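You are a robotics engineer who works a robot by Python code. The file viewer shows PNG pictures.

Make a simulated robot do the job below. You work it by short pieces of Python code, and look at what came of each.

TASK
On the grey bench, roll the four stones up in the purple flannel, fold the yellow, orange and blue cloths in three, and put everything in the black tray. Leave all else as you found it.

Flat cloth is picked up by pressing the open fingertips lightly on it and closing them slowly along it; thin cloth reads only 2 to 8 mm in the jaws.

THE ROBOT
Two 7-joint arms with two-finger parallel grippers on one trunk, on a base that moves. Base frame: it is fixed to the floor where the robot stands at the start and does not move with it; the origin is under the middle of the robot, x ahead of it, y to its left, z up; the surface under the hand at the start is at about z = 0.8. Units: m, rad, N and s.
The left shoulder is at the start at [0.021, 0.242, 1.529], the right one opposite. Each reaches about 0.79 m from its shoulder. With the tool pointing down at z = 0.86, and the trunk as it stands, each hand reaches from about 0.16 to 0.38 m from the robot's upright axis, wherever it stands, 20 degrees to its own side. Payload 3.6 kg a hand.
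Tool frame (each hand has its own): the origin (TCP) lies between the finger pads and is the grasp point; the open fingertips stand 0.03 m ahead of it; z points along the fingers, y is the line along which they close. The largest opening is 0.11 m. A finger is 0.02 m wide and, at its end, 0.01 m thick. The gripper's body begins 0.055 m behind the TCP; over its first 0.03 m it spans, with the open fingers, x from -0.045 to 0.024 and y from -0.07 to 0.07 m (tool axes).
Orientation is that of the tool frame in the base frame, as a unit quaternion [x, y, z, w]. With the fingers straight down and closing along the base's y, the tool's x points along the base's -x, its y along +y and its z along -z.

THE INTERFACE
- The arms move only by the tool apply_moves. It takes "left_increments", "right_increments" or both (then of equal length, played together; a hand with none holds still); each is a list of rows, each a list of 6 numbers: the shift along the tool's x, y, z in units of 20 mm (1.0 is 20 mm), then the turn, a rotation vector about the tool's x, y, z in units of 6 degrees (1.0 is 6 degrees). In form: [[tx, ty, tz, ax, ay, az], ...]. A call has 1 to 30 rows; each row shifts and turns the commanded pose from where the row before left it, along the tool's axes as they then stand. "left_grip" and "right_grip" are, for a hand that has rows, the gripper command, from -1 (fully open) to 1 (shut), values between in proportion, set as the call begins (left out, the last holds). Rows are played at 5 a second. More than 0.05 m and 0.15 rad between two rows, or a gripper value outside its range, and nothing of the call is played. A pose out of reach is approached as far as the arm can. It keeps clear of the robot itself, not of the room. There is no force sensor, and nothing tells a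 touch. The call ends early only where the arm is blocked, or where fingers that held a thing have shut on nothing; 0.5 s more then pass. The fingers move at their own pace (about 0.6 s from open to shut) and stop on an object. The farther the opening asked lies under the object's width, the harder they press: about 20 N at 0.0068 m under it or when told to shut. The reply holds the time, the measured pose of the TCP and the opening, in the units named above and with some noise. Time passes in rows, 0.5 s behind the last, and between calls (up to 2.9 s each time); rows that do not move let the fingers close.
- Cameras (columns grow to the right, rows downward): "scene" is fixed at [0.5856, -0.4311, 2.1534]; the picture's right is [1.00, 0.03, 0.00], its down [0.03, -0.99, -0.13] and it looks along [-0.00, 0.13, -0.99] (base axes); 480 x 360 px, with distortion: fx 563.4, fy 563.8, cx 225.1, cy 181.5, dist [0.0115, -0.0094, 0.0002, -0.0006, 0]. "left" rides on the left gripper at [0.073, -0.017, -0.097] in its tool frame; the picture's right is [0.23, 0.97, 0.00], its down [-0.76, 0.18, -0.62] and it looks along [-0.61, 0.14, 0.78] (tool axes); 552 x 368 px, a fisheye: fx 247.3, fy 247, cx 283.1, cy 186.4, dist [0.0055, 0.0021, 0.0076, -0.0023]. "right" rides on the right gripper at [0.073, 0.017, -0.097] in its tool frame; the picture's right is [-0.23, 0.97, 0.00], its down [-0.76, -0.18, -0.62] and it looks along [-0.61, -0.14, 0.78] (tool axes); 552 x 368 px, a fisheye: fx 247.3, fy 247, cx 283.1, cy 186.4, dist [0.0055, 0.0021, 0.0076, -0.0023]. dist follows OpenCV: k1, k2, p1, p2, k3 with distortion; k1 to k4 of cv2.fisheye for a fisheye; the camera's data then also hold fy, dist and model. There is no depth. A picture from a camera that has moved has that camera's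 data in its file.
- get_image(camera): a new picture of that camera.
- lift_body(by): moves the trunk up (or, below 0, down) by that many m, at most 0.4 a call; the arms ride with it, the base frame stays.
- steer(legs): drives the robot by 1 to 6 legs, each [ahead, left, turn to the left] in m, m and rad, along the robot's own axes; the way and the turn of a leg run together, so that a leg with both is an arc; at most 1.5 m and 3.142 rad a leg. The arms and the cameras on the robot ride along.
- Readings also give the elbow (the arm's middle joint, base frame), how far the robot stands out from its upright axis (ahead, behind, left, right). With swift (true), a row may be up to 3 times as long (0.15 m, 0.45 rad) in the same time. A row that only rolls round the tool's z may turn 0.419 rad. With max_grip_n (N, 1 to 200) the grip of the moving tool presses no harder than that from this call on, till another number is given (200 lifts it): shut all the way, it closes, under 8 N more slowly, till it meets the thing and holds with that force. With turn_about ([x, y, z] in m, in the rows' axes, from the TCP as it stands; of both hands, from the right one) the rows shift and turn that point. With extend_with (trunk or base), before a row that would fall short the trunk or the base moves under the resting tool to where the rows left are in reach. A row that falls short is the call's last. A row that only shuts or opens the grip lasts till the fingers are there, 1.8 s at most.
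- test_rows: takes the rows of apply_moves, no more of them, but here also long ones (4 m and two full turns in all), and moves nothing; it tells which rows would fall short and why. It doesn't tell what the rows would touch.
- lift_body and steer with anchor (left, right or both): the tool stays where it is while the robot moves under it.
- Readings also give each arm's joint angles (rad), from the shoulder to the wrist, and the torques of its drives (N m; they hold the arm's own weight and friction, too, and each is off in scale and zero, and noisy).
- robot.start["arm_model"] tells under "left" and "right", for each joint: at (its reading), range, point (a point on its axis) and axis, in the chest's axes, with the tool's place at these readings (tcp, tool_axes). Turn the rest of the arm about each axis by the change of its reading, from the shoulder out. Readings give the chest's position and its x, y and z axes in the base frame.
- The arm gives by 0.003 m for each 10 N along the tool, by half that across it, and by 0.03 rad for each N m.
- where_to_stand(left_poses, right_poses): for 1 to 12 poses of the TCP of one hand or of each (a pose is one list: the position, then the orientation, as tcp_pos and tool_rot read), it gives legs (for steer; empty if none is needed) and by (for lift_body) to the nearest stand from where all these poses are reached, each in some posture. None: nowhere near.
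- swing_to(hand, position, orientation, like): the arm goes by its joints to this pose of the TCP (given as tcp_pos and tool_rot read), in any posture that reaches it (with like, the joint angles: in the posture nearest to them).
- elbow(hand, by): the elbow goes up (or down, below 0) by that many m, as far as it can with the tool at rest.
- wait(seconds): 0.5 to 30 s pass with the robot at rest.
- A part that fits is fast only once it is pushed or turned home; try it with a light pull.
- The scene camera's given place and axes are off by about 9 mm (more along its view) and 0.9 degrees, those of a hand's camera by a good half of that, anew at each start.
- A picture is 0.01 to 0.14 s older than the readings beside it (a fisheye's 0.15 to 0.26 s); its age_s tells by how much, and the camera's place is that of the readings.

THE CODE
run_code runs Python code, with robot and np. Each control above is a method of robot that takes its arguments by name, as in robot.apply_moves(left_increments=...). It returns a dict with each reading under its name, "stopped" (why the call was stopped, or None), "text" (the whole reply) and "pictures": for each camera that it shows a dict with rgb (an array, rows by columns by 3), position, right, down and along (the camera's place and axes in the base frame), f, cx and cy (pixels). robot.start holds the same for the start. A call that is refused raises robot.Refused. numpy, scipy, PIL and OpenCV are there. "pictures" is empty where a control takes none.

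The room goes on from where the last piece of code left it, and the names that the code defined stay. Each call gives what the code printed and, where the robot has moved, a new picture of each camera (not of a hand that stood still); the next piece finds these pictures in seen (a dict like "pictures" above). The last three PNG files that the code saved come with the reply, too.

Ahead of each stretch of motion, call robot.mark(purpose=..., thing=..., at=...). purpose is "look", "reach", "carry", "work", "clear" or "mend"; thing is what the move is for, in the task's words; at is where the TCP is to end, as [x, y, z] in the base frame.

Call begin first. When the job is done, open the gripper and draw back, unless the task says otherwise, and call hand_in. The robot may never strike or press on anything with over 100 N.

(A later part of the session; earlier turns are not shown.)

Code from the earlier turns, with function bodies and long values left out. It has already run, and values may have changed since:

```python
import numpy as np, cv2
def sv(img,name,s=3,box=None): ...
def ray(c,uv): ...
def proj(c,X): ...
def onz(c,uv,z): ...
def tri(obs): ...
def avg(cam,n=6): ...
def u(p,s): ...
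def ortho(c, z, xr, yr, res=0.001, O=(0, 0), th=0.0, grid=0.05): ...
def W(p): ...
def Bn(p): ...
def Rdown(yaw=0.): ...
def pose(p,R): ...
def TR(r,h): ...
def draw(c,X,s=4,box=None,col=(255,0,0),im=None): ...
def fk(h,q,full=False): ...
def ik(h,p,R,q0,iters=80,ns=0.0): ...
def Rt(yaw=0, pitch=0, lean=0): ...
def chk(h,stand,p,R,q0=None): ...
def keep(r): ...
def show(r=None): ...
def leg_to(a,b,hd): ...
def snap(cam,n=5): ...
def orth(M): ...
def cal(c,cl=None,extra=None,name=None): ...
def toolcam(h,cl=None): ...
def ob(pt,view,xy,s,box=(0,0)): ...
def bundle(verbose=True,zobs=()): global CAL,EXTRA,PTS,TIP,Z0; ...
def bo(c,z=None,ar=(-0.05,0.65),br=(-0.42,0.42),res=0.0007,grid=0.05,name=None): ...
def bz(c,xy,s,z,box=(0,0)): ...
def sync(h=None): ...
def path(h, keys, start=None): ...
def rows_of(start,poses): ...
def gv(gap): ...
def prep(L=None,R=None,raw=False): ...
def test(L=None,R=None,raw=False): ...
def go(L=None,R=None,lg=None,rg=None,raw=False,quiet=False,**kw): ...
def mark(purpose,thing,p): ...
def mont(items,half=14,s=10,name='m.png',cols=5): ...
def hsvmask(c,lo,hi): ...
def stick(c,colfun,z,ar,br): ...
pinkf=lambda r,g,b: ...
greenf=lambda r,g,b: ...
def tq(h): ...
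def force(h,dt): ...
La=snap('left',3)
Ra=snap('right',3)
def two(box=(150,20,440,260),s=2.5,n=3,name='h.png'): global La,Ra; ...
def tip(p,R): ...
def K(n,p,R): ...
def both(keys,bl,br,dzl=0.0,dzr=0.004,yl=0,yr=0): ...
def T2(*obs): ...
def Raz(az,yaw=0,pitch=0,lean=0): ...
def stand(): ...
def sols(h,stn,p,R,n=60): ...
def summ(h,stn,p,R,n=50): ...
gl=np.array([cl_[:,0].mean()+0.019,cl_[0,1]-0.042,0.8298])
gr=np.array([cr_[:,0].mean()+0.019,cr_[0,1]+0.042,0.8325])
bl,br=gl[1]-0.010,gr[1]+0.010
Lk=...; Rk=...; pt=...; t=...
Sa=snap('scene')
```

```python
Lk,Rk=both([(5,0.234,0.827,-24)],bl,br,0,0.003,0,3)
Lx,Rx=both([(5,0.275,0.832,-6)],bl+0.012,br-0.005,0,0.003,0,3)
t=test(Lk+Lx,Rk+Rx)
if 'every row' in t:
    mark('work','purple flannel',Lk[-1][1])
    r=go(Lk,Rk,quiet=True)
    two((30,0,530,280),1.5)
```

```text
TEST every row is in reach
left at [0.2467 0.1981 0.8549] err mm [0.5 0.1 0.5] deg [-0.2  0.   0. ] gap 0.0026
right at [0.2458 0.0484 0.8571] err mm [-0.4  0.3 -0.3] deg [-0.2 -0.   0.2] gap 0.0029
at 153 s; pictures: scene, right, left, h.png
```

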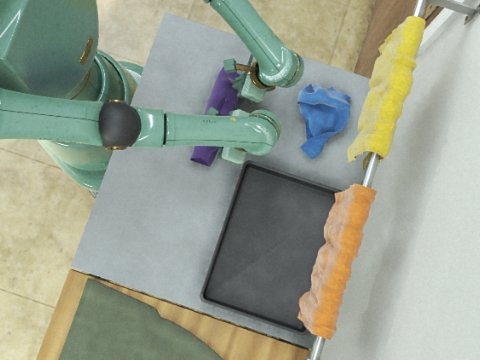

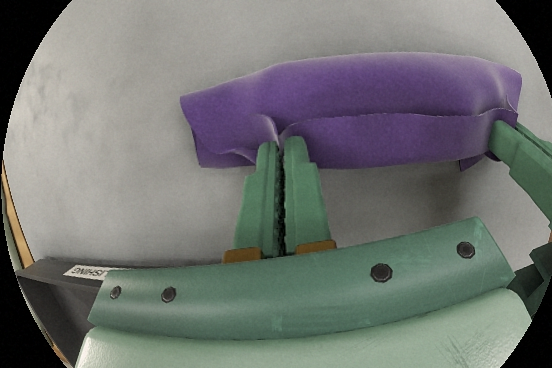

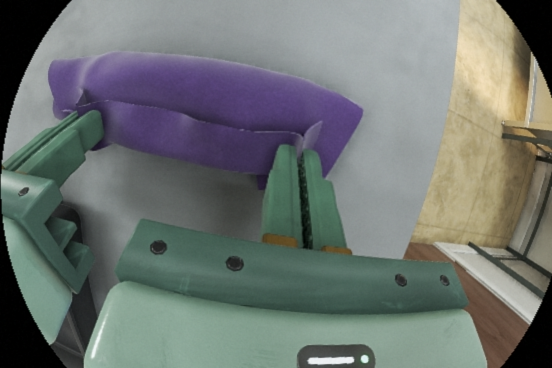

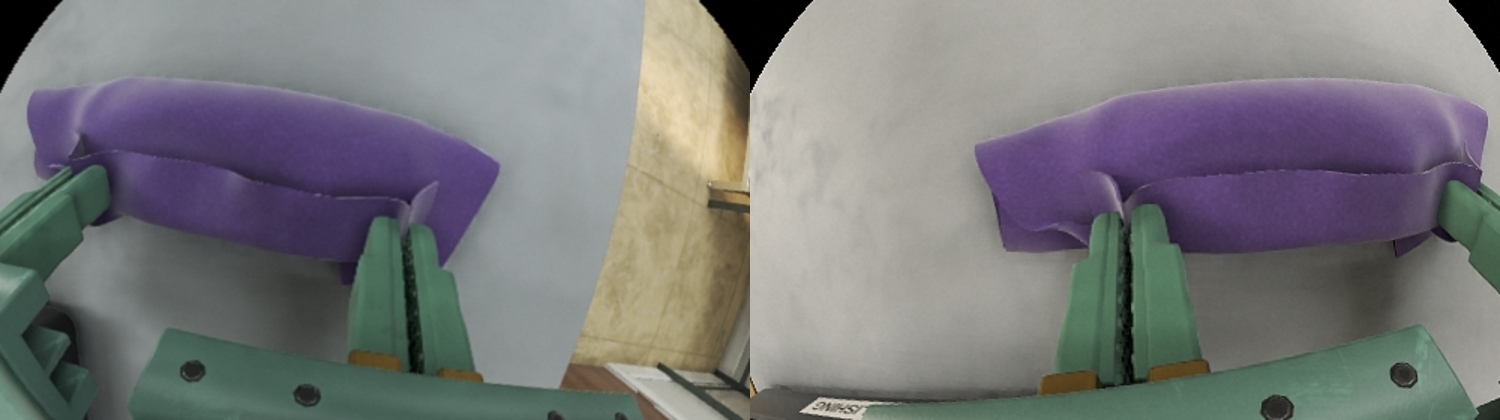

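```python
Lx,Rx=both([(5,0.275,0.828,-8),(4,0.282,0.862,4)],bl+0.008,br-0.002,0,0.003,0,3)
Lx=[(2,None,None)]+Lx;Rx=[(2,None,None)]+Rx
t=test(Lx,Rx)
if 'every row' in t:
    mark('clear','purple flannel',Lx[-1][1])
    r=go(Lx,Rx,lg=0.04,rg=0.04,quiet=True)
    two((30,0,530,280),1.5)
    Sa=snap('scene');sv(Sa['rgb'],'s.png',8,(170,40,300,180))
```

```text
TEST every row is in reach
left at [0.2799 0.2067 0.8922] err mm [-0.   0.7  0.3] deg [ 0.1  0.1 -0.2] gap 0.0396
right at [0.2801 0.0462 0.8944] err mm [ 0.2  0.1 -0.5] deg [-0.2  0.4  0.2] gap 0.0398
at 156 s; pictures: scene, right, left, h.png, s.png
```

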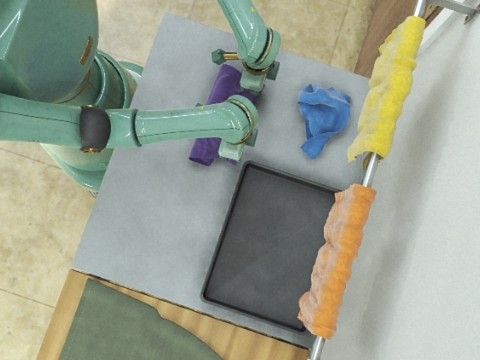

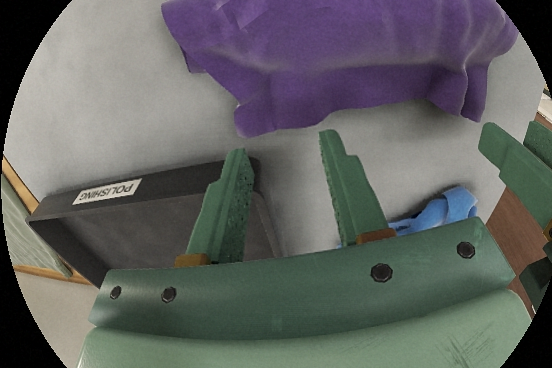

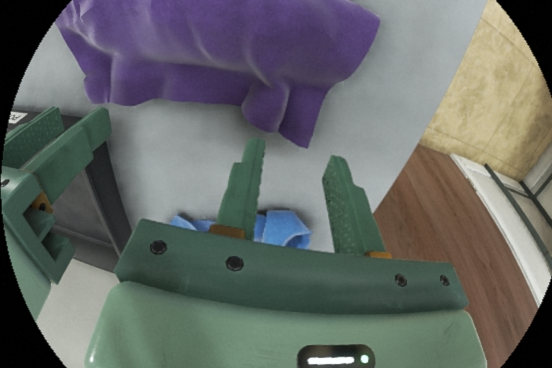

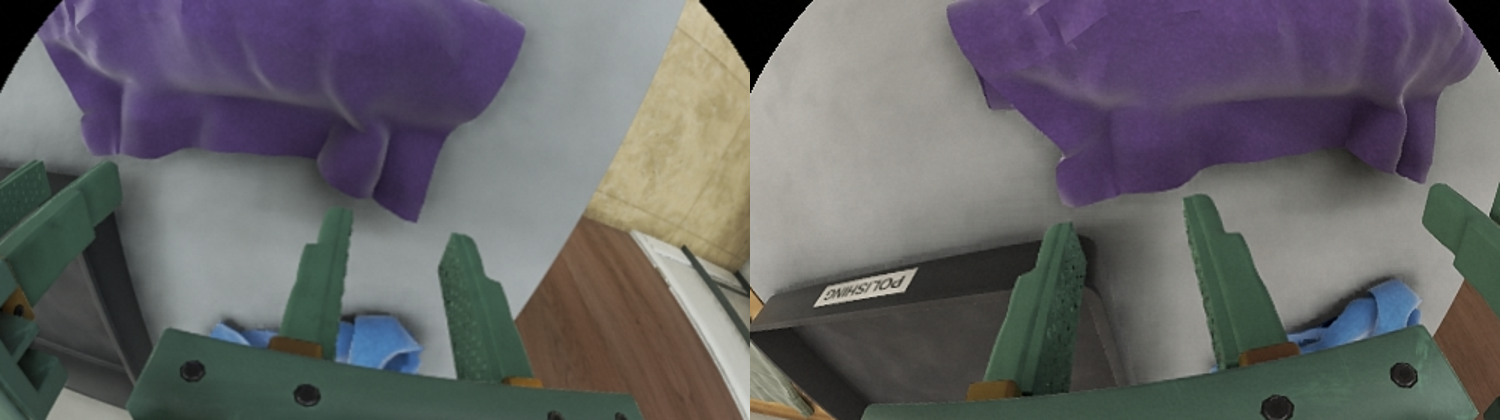

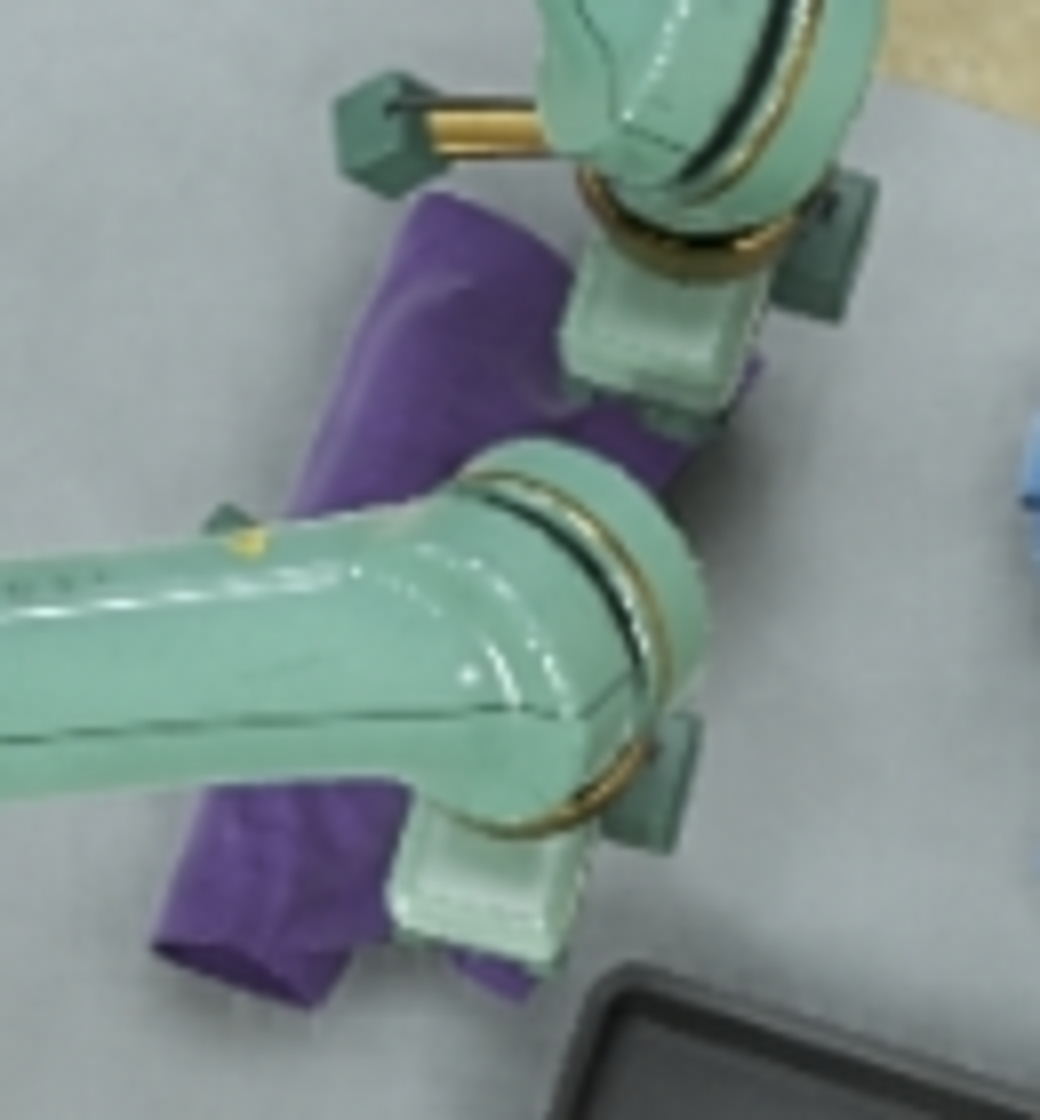

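```python
Rk=[K(10,(0.24,-0.12,0.90),Raz(10,0,25)),(6,None,None)]
Lk=[(2,None,None),K(15,(0.202,0.122,0.85),Rt(-90))]
t=test(Lk,Rk)
if 'every row' in t:
    mark('reach','flannel roll',(0.202,0.122,0.836))
    r=go(Lk,Rk,lg=0.09,rg=0.04)
    two((30,0,530,280),1.5)
    Sa=snap('scene');bo(Sa,name='s.png',ar=(0.05,0.41),br=(-0.1,0.34),res=0.0005)
```

```text
Traceback (most recent call last):
  File "code63", line 4, in <module>
    t=test(Lk,Rk)
  File "code11", line 42, in test
    ps,rows,n=prep(L,R,raw)
              ~~~~^^^^^^^^^
  File "code11", line 39, in prep
    raise ValueError('%s step too big %.3f %.3f'%(h,s,w))
ValueError: left step too big 0.011 0.152
at 156 s; pictures: none, as the robot has not moved
```

```python
Rk=[K(10,(0.24,-0.12,0.90),Raz(10,0,25)),(6,None,None)]
Lk=[K(16,(0.202,0.122,0.85),Rt(-90))]
t=test(Lk,Rk)
if 'every row' in t:
    mark('reach','flannel roll',(0.202,0.122,0.836))
    r=go(Lk,Rk,lg=0.09,rg=0.04)
    two((30,0,530,280),1.5)
    Sa=snap('scene');bo(Sa,name='s.png',ar=(0.05,0.41),br=(-0.1,0.34),res=0.0005)
```

```text
TEST every row is in reach
left at [0.2021 0.1216 0.8807] err mm [ 0.1 -0.4  0.7] deg [ 0.2 -0.1 -0. ] gap 0.0905
right at [ 0.2278 -0.1225  0.927 ] err mm [ 0.3 -0.3 -0.2] deg [-0.1  0.1  0.2] gap 0.0398
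left B [0.2021 0.1216 0.8807] z [ 0.002  0.003 -1.   ] y [ 1.    -0.001  0.002] gap 0.0905 q [0.85, 0.15, -1.18, 1.43, 1.43, -2.0, 0.19] elb [0.05 0.37 1.07]
right B [ 0.2278 -0.1225  0.927 ] z [ 0.414  0.073 -0.907] y [-0.177  0.984 -0.001] gap 0.0398 q [0.19, 0.02, -0.01, 1.98, 2.55, 2.05, 2.31] elb [-0.12 -0.14  0.98]
t 159.7 base [-0.219  0.108] -0.4 chest z 1.289 out [0.48, 0.3, 0.33, 0.3] stopped None
at 160 s; pictures: scene, right, left, h.png, s.png
```

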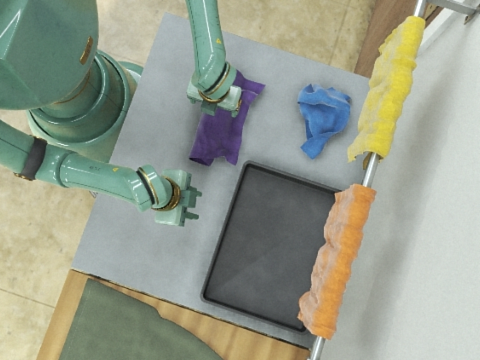

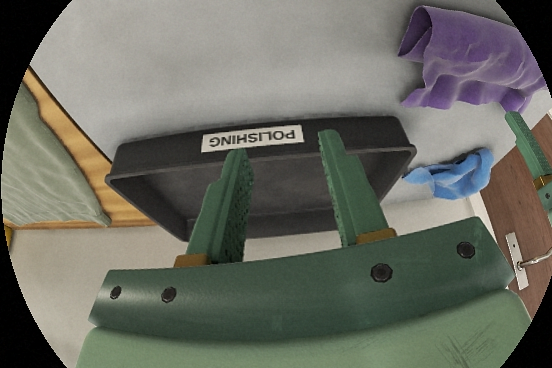

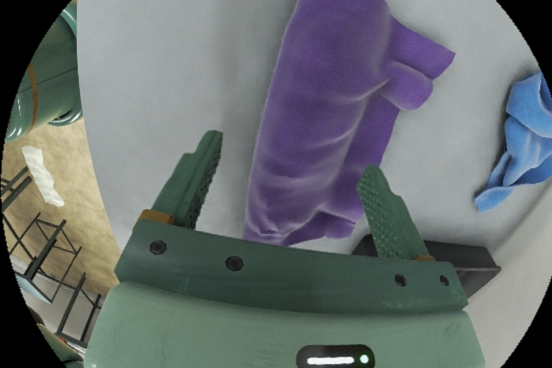

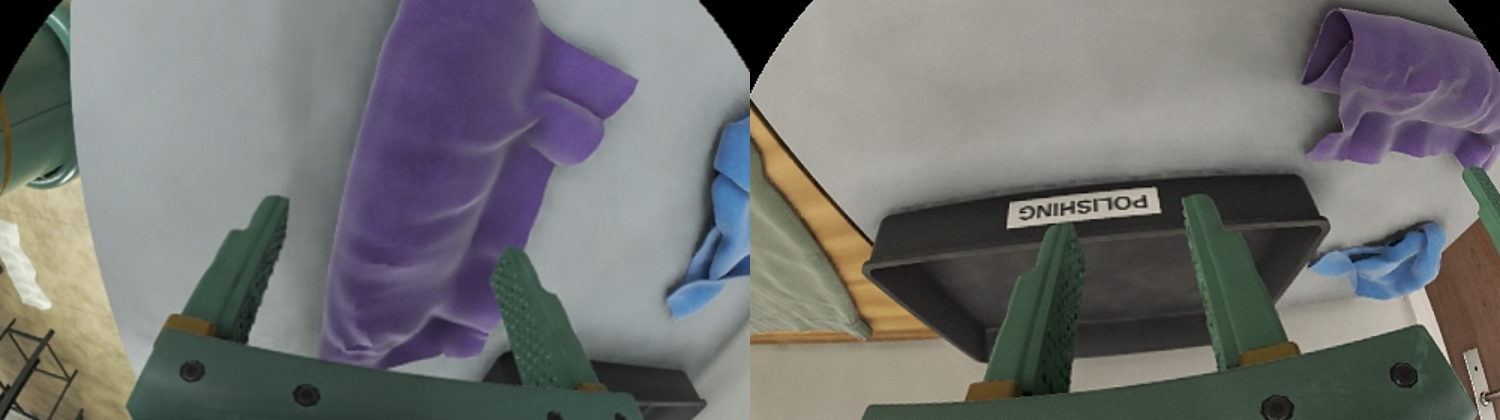

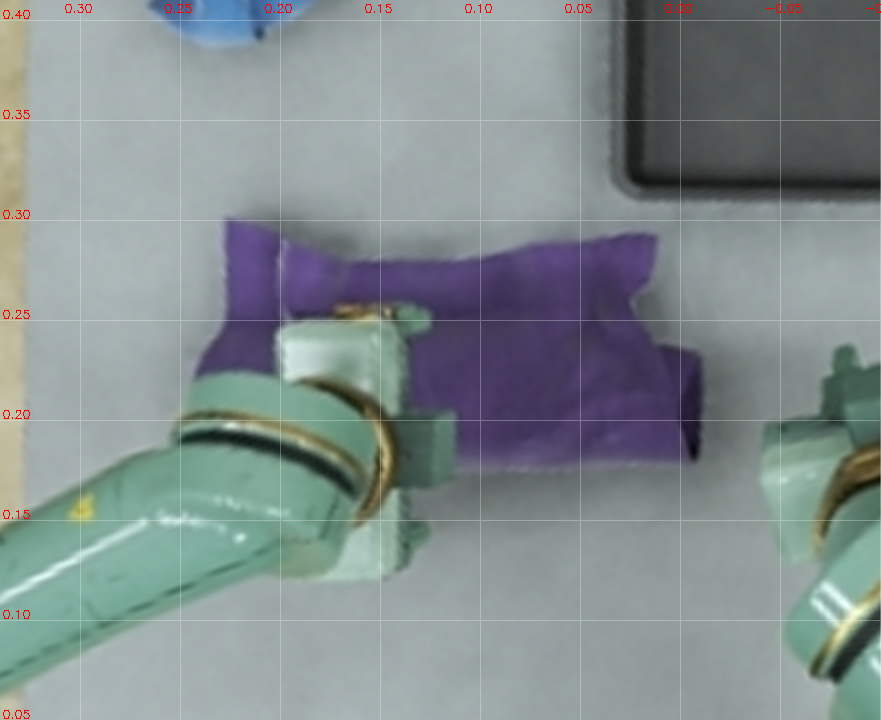

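```python
sv(Ra['rgb'],'r.png',9,(385,0,545,125))
print(bz(La,[(262,120),(252,170)],1,0.815),bz(La,[(372,100),(352,150),(345,180)],1,0.81))
G=np.array([0.207,0.122,0.8355])
r=go([(5,G,None)],quiet=True)
r=go([(1,None,None)],lg=0.025,max_grip_n=7.5,quiet=True)
two((30,0,530,280),1.5)
```

```text
[[0.1768 0.1268 0.815 ]
 [0.177  0.0819 0.815 ]] [[0.2512 0.1613 0.81  ]
 [0.2518 0.1169 0.81  ]
 [0.2574 0.0871 0.81  ]]
left at [0.2072 0.122  0.8354] err mm [ 0.2 -0.  -0.1] deg [ 0.1 -0.2 -0. ] gap 0.0905
left at [0.2069 0.1218 0.8361] err mm [-0.1 -0.2  0.6] deg [ 0.1 -0.1 -0.1] gap 0.0449
at 166 s; pictures: scene, left, r.png, h.png
```

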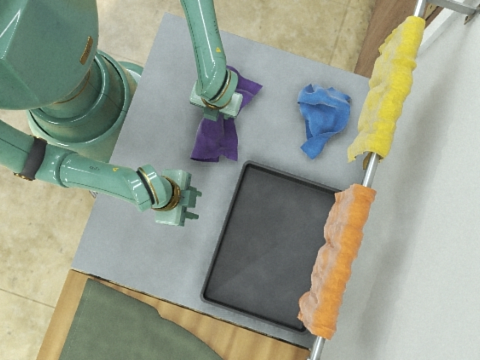

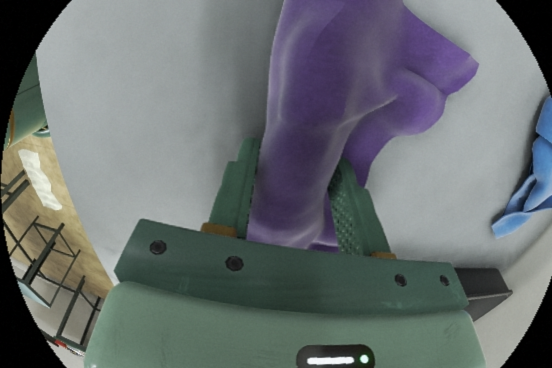

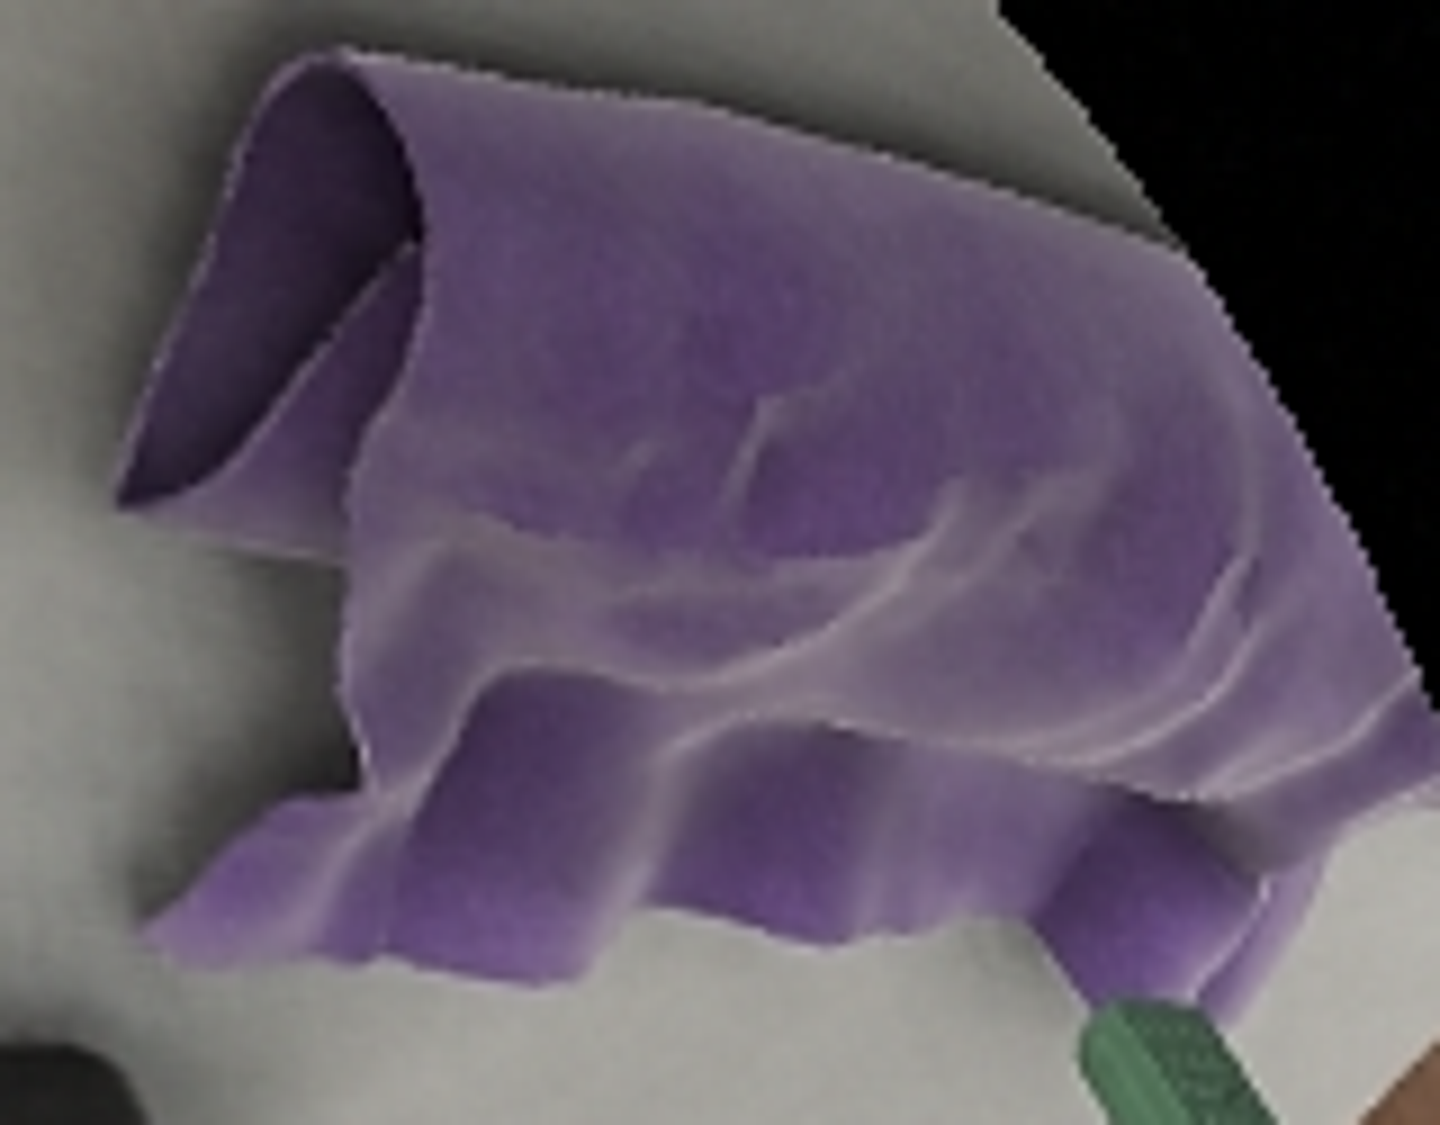

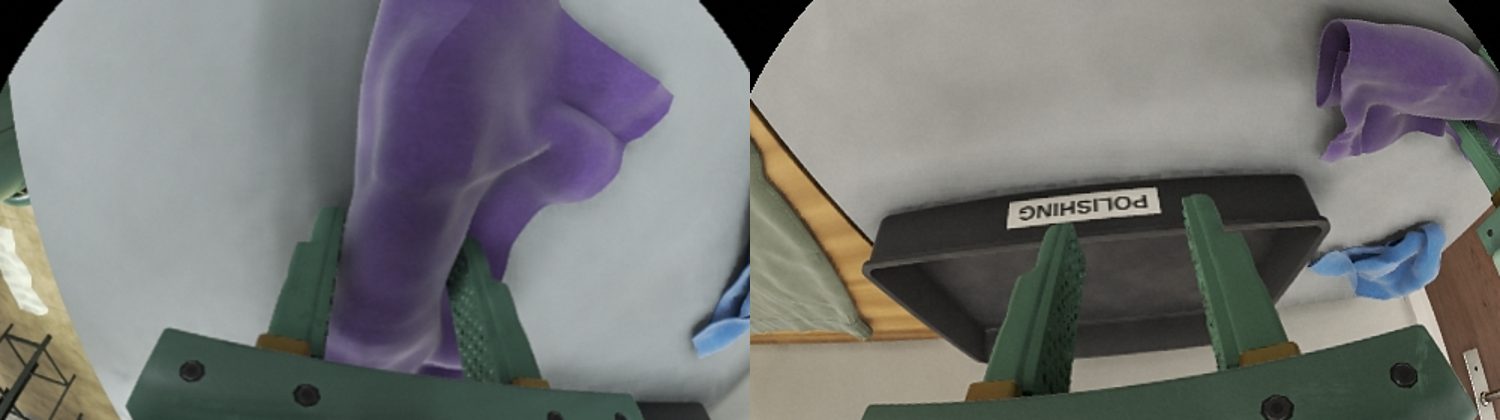

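```python
Lk=[(2,None,None),K(4,(0.209,0.127,0.838),Rt(-90,-5)),K(6,(0.205,0.168,0.868),Rt(-90,-22))]
Lx=[K(5,(0.235,0.17,0.828),Rt(-90,-18)),K(6,(0.295,0.17,0.815),Rt(-90,0)),K(3,(0.305,0.17,0.809),Rt(-90,0))]
t=test(Lk+Lx)
if 'every row' in t:
    mark('work','flannel roll',Lx[-1][1])
    r=go(Lk,max_grip_n=14,quiet=True)
    two((30,0,552,280),1.45)
    sv(Ra['rgb'],'r.png',8,(400,10,552,150))
```

```text
TEST every row is in reach
STOPPED stopped in row 7 (left hand): the held thing left the tool; the commanded pose is now the measured one
time_s: 167.3
left_tcp_pos: [0.5928, -0.0686, 0.8728]
left_tool_rot: [0.802, 0.594, -0.037, -0.046]
left_finger_gap: 0.0231
left_joint angles: [0.878, 0.122, -1.145, 1.274, 1.534, -2.016, 0.086]
left_joint torques: [15.42, -3.38, 5.02, 4.16, 0.17, 0.02, 0.01]
left_elbow: [0.511, 0.1959, 1.0801]
right_tcp_pos: [0.5347, -0.315, 0.9271]
right_tool_rot: [0.056, 0.975, -0.013, 0.215]
right_finger_gap: 0.0398
right_joint angles: [0.185, 0.021, -0.014, 1.979, 2.548, 2.046, 2.314]
right_joint torques: [10.58, -0.12, 0.55, 5.14, 0.07, -0.16, -0.01]
right_elbow: [0.2012, -0.2331, 0.9812]
left joints allow a turn about the tool's z of: [2.967, -2.967]
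trunk travel left (down, up): [-0.402, 0.361]
robot x, y, heading: [0.1735, 0.0352, -0.3]
stands out: [0.51, 0.3, 0.33, 0.3]
chest position: [0.1939, 0.0285, 1.289]
chest axes: [[0.9526, -0.2955, -0.0719], [0.2962, 0.9551, -0.0001], [0.0687, -0.0212, 0.9974]]
stopped in row 7 (left hand): the held thing left the tool; the commanded pose is now the measured one
left at [0.2122 0.1303 0.8728] err mm [0. 0. 0.] deg [0. 0. 0.] gap 0.0231
at 167 s; pictures: scene, left, h.png, r.png
```

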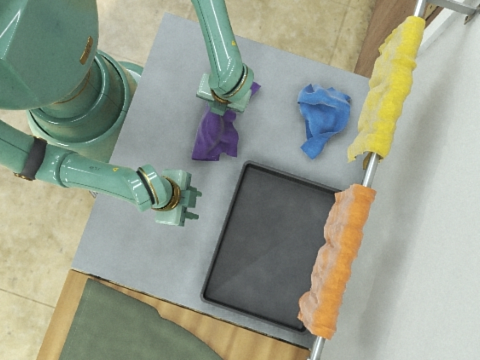

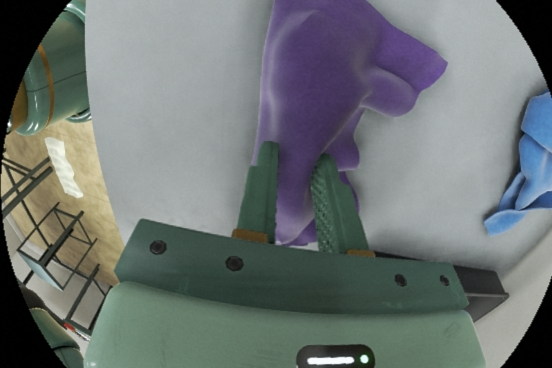

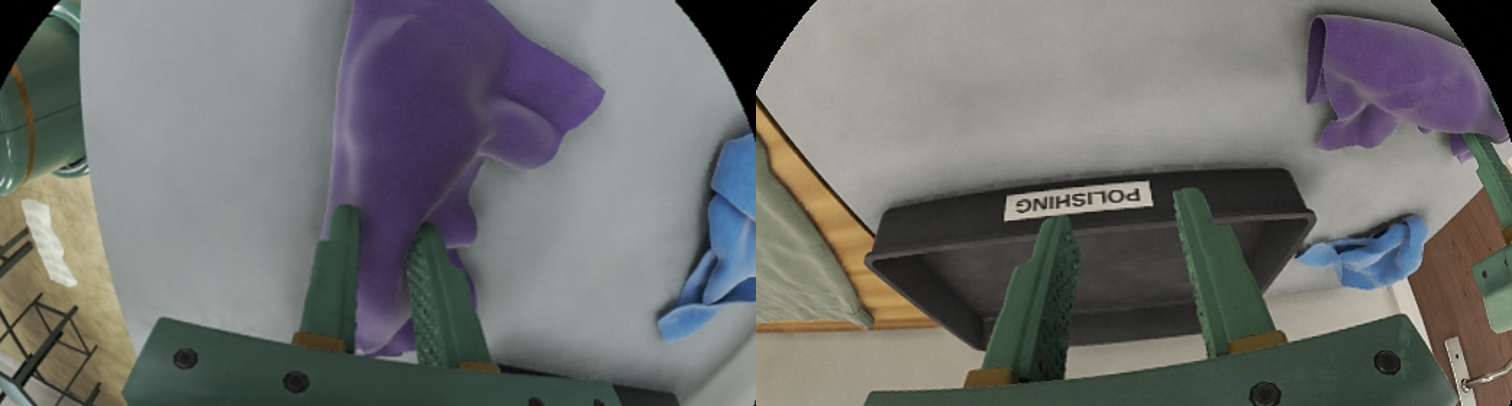

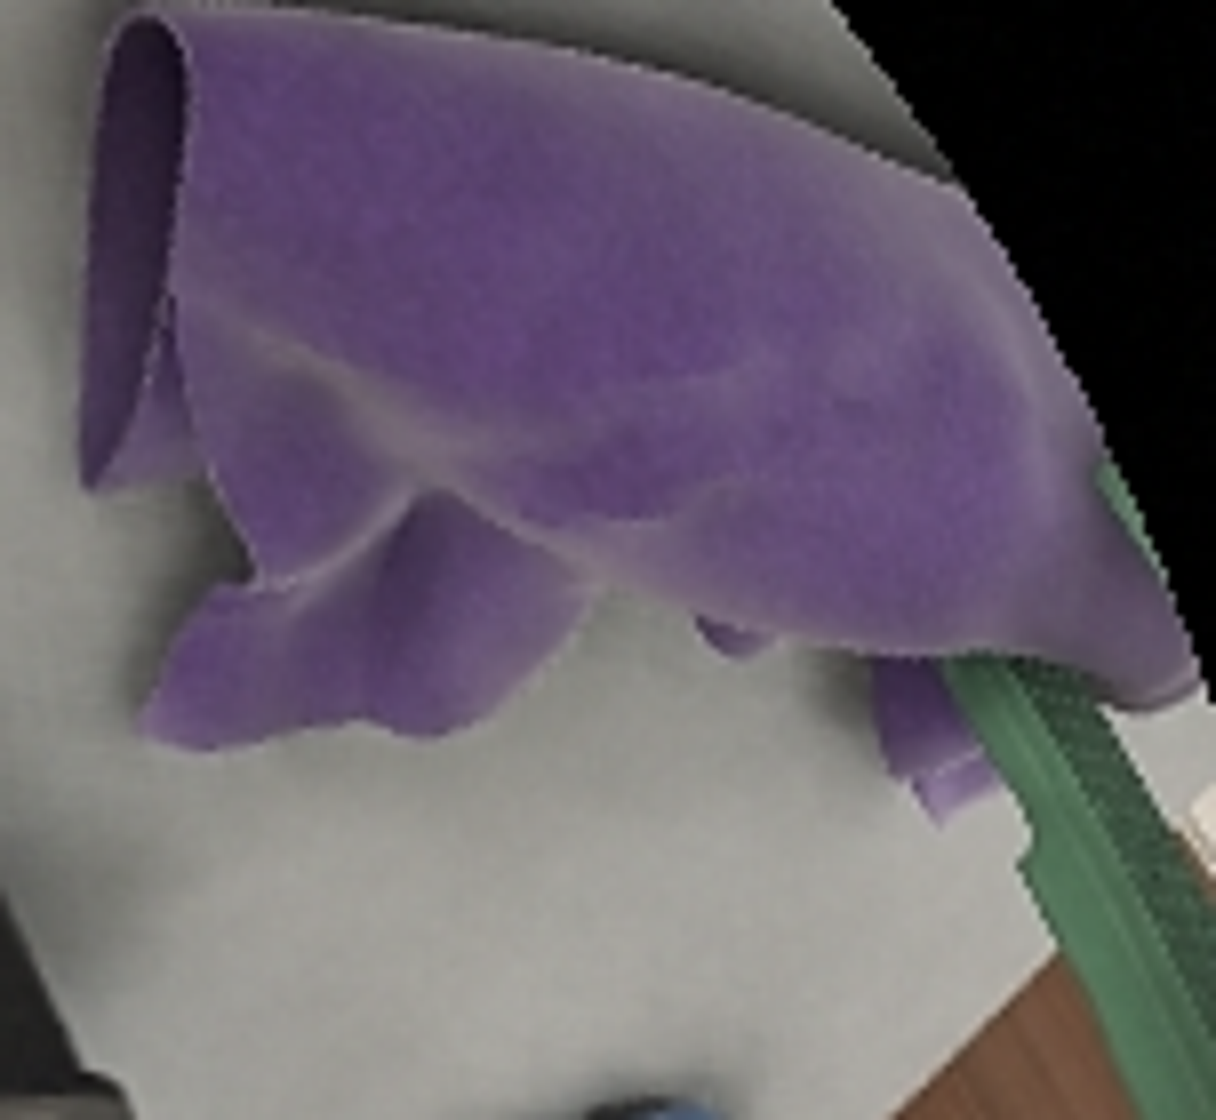

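```python
Sa=snap('scene');bo(Sa,name='s.png',ar=(0.05,0.41),br=(-0.1,0.34),res=0.0005)
sv(La['rgb'],'l.png',4.5,(190,0,480,270))
print(bz(La,[(262,100),(255,160),(272,10)],1,0.812),bz(La,[(447,62),(415,110),(358,165),(360,200)],1,0.803))
```

```text
[[0.1762 0.1506 0.812 ]
 [0.1801 0.1014 0.812 ]
 [0.1696 0.2117 0.812 ]] [[0.292  0.2193 0.803 ]
 [0.2839 0.176  0.803 ]
 [0.2605 0.1171 0.803 ]
 [0.277  0.084  0.803 ]]
at 167 s; pictures: s.png, l.png
```

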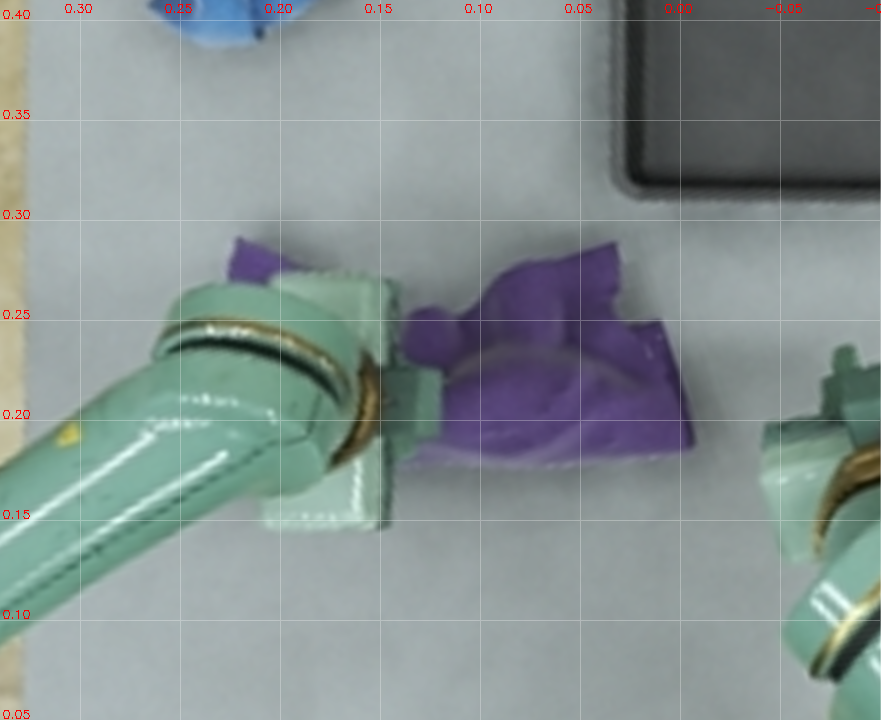

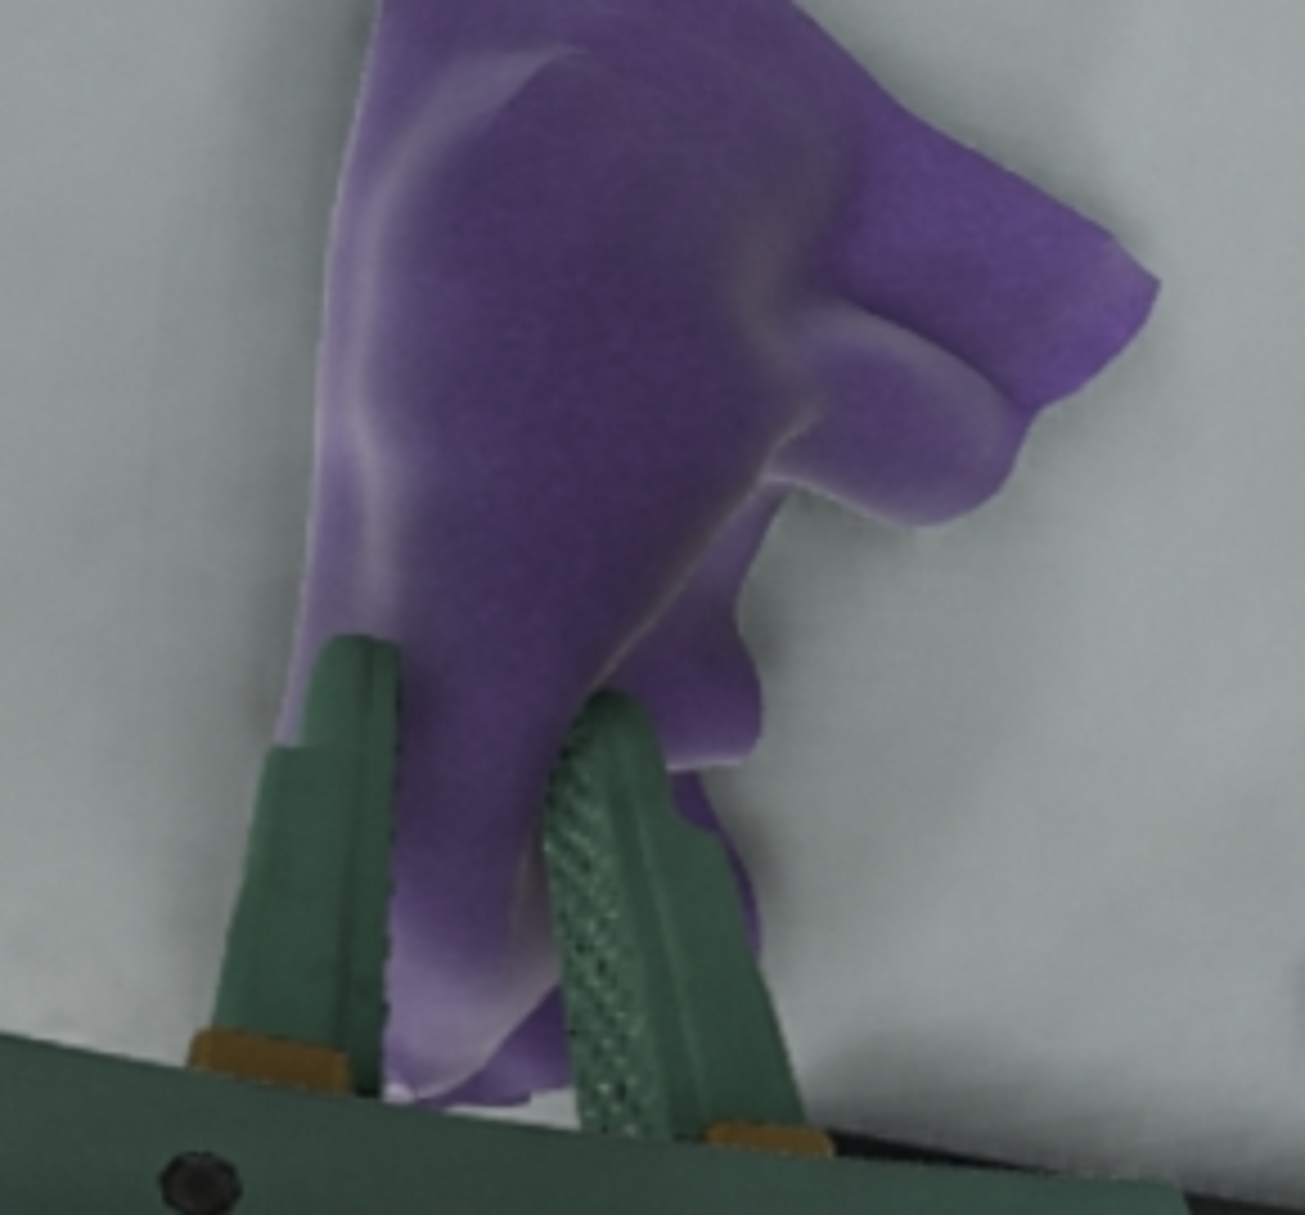

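```python
mark('mend','flannel roll',(0.208,0.122,0.831))
r=go([(6,(0.209,0.124,0.85),Rt(-90))],lg=0.09,quiet=True)
two((30,0,552,280),1.45)
sv(Ra['rgb'],'r.png',8,(400,10,552,150))
Sa=snap('scene');bo(Sa,name='s.png',ar=(0.05,0.41),br=(-0.1,0.34),res=0.0005)
```

```text
left at [0.2086 0.1243 0.8501] err mm [-0.4  0.3  0.1] deg [-0.2  0.1 -0.1] gap 0.0904
at 169 s; pictures: scene, left, h.png, r.png, s.png
```

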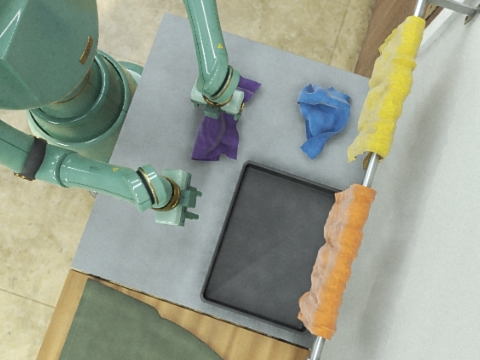

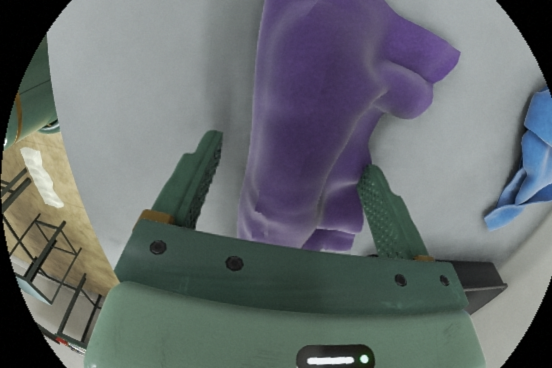

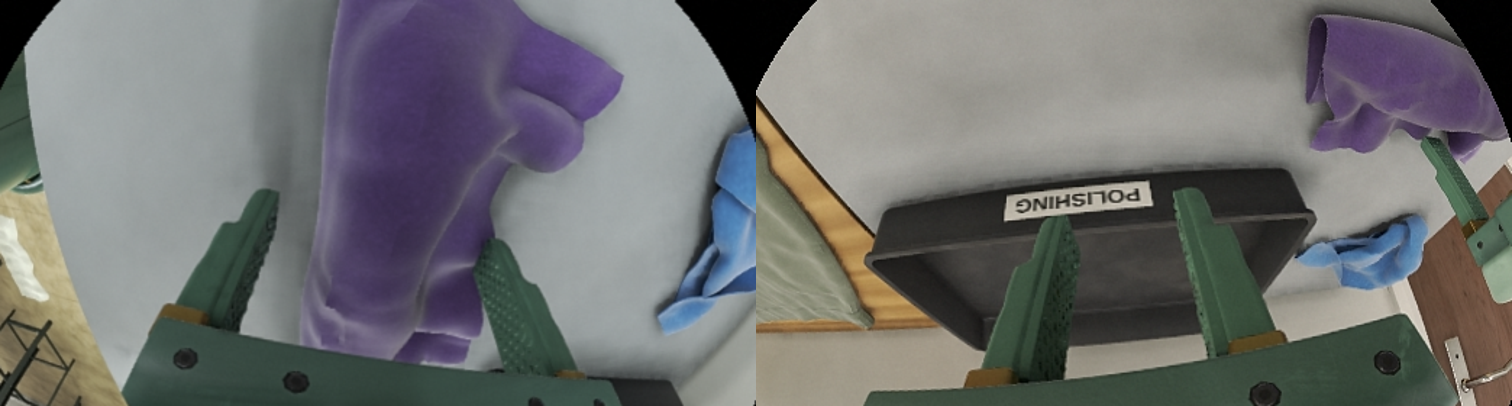

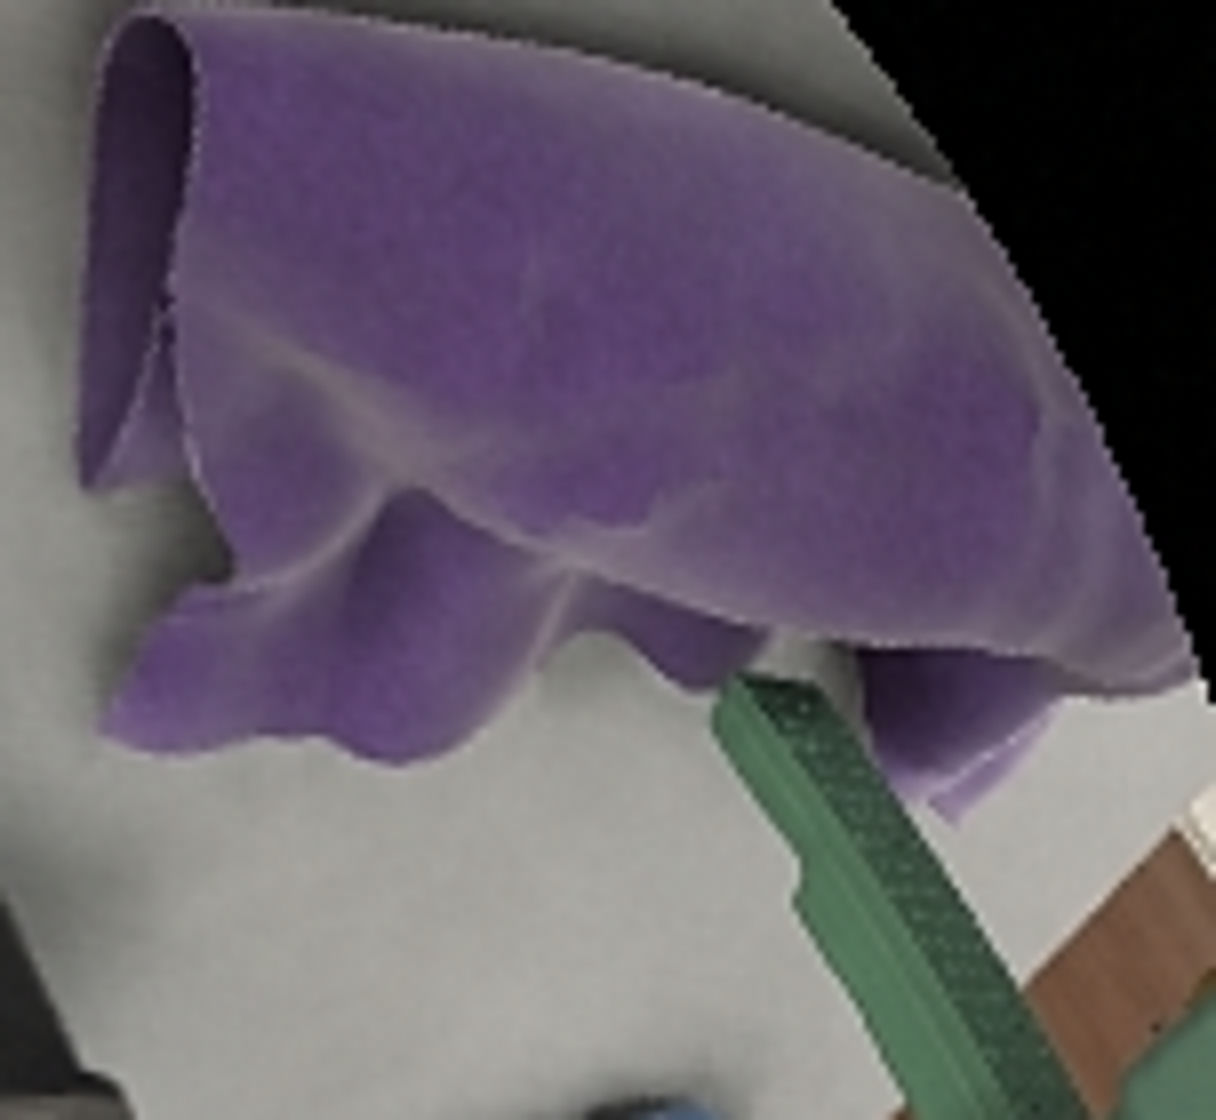

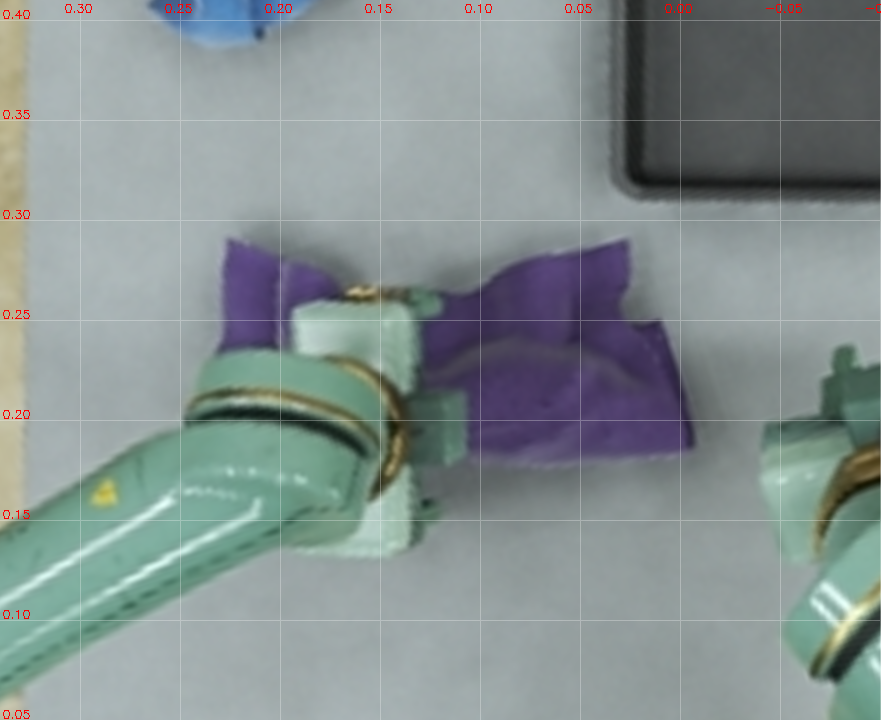

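```python
G=np.array([0.208,0.121,0.8315])
r=go([(4,G,None)],quiet=True)
r=go([(1,None,None)],lg=0.0,max_grip_n=7.5,quiet=True)
two((30,0,552,280),1.45)
```

```text
left at [0.2077 0.1208 0.831 ] err mm [-0.3 -0.2 -0.5] deg [-0.1  0.2 -0.1] gap 0.0904
left at [0.2079 0.1204 0.8311] err mm [-0.1 -0.6 -0.4] deg [ 0.2 -0.1 -0.1] gap 0.0294
at 175 s; pictures: scene, left, h.png
```

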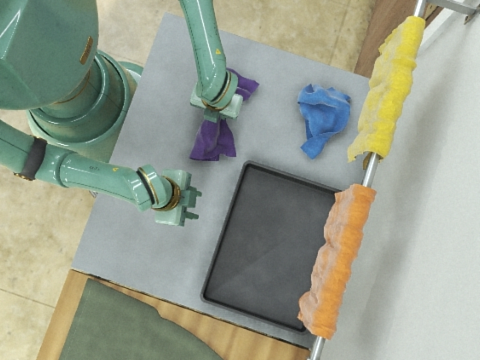

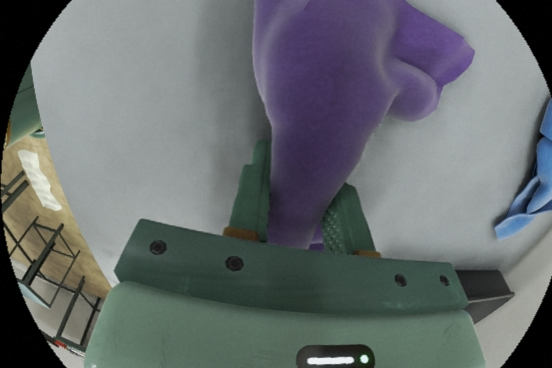

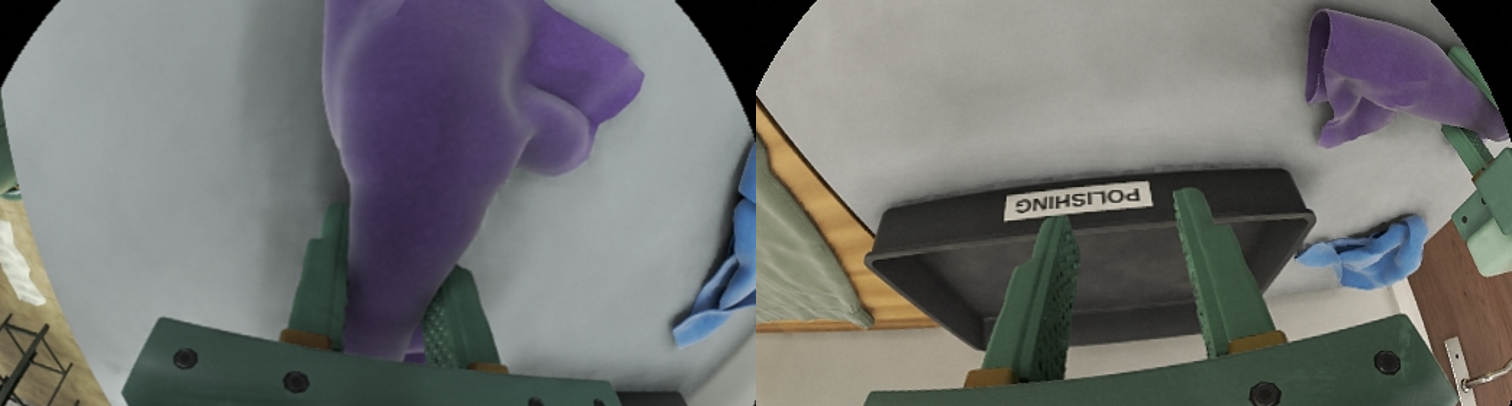

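```python
sv(Ra['rgb'],'r.png',8,(400,0,552,150))
Sa=snap('scene');bo(Sa,name='s.png',ar=(0.1,0.41),br=(-0.05,0.3),res=0.0003)
sv(La['rgb'],'l.png',4.5,(190,0,490,270))
```

```text
at 175 s; pictures: r.png, s.png, l.png
```

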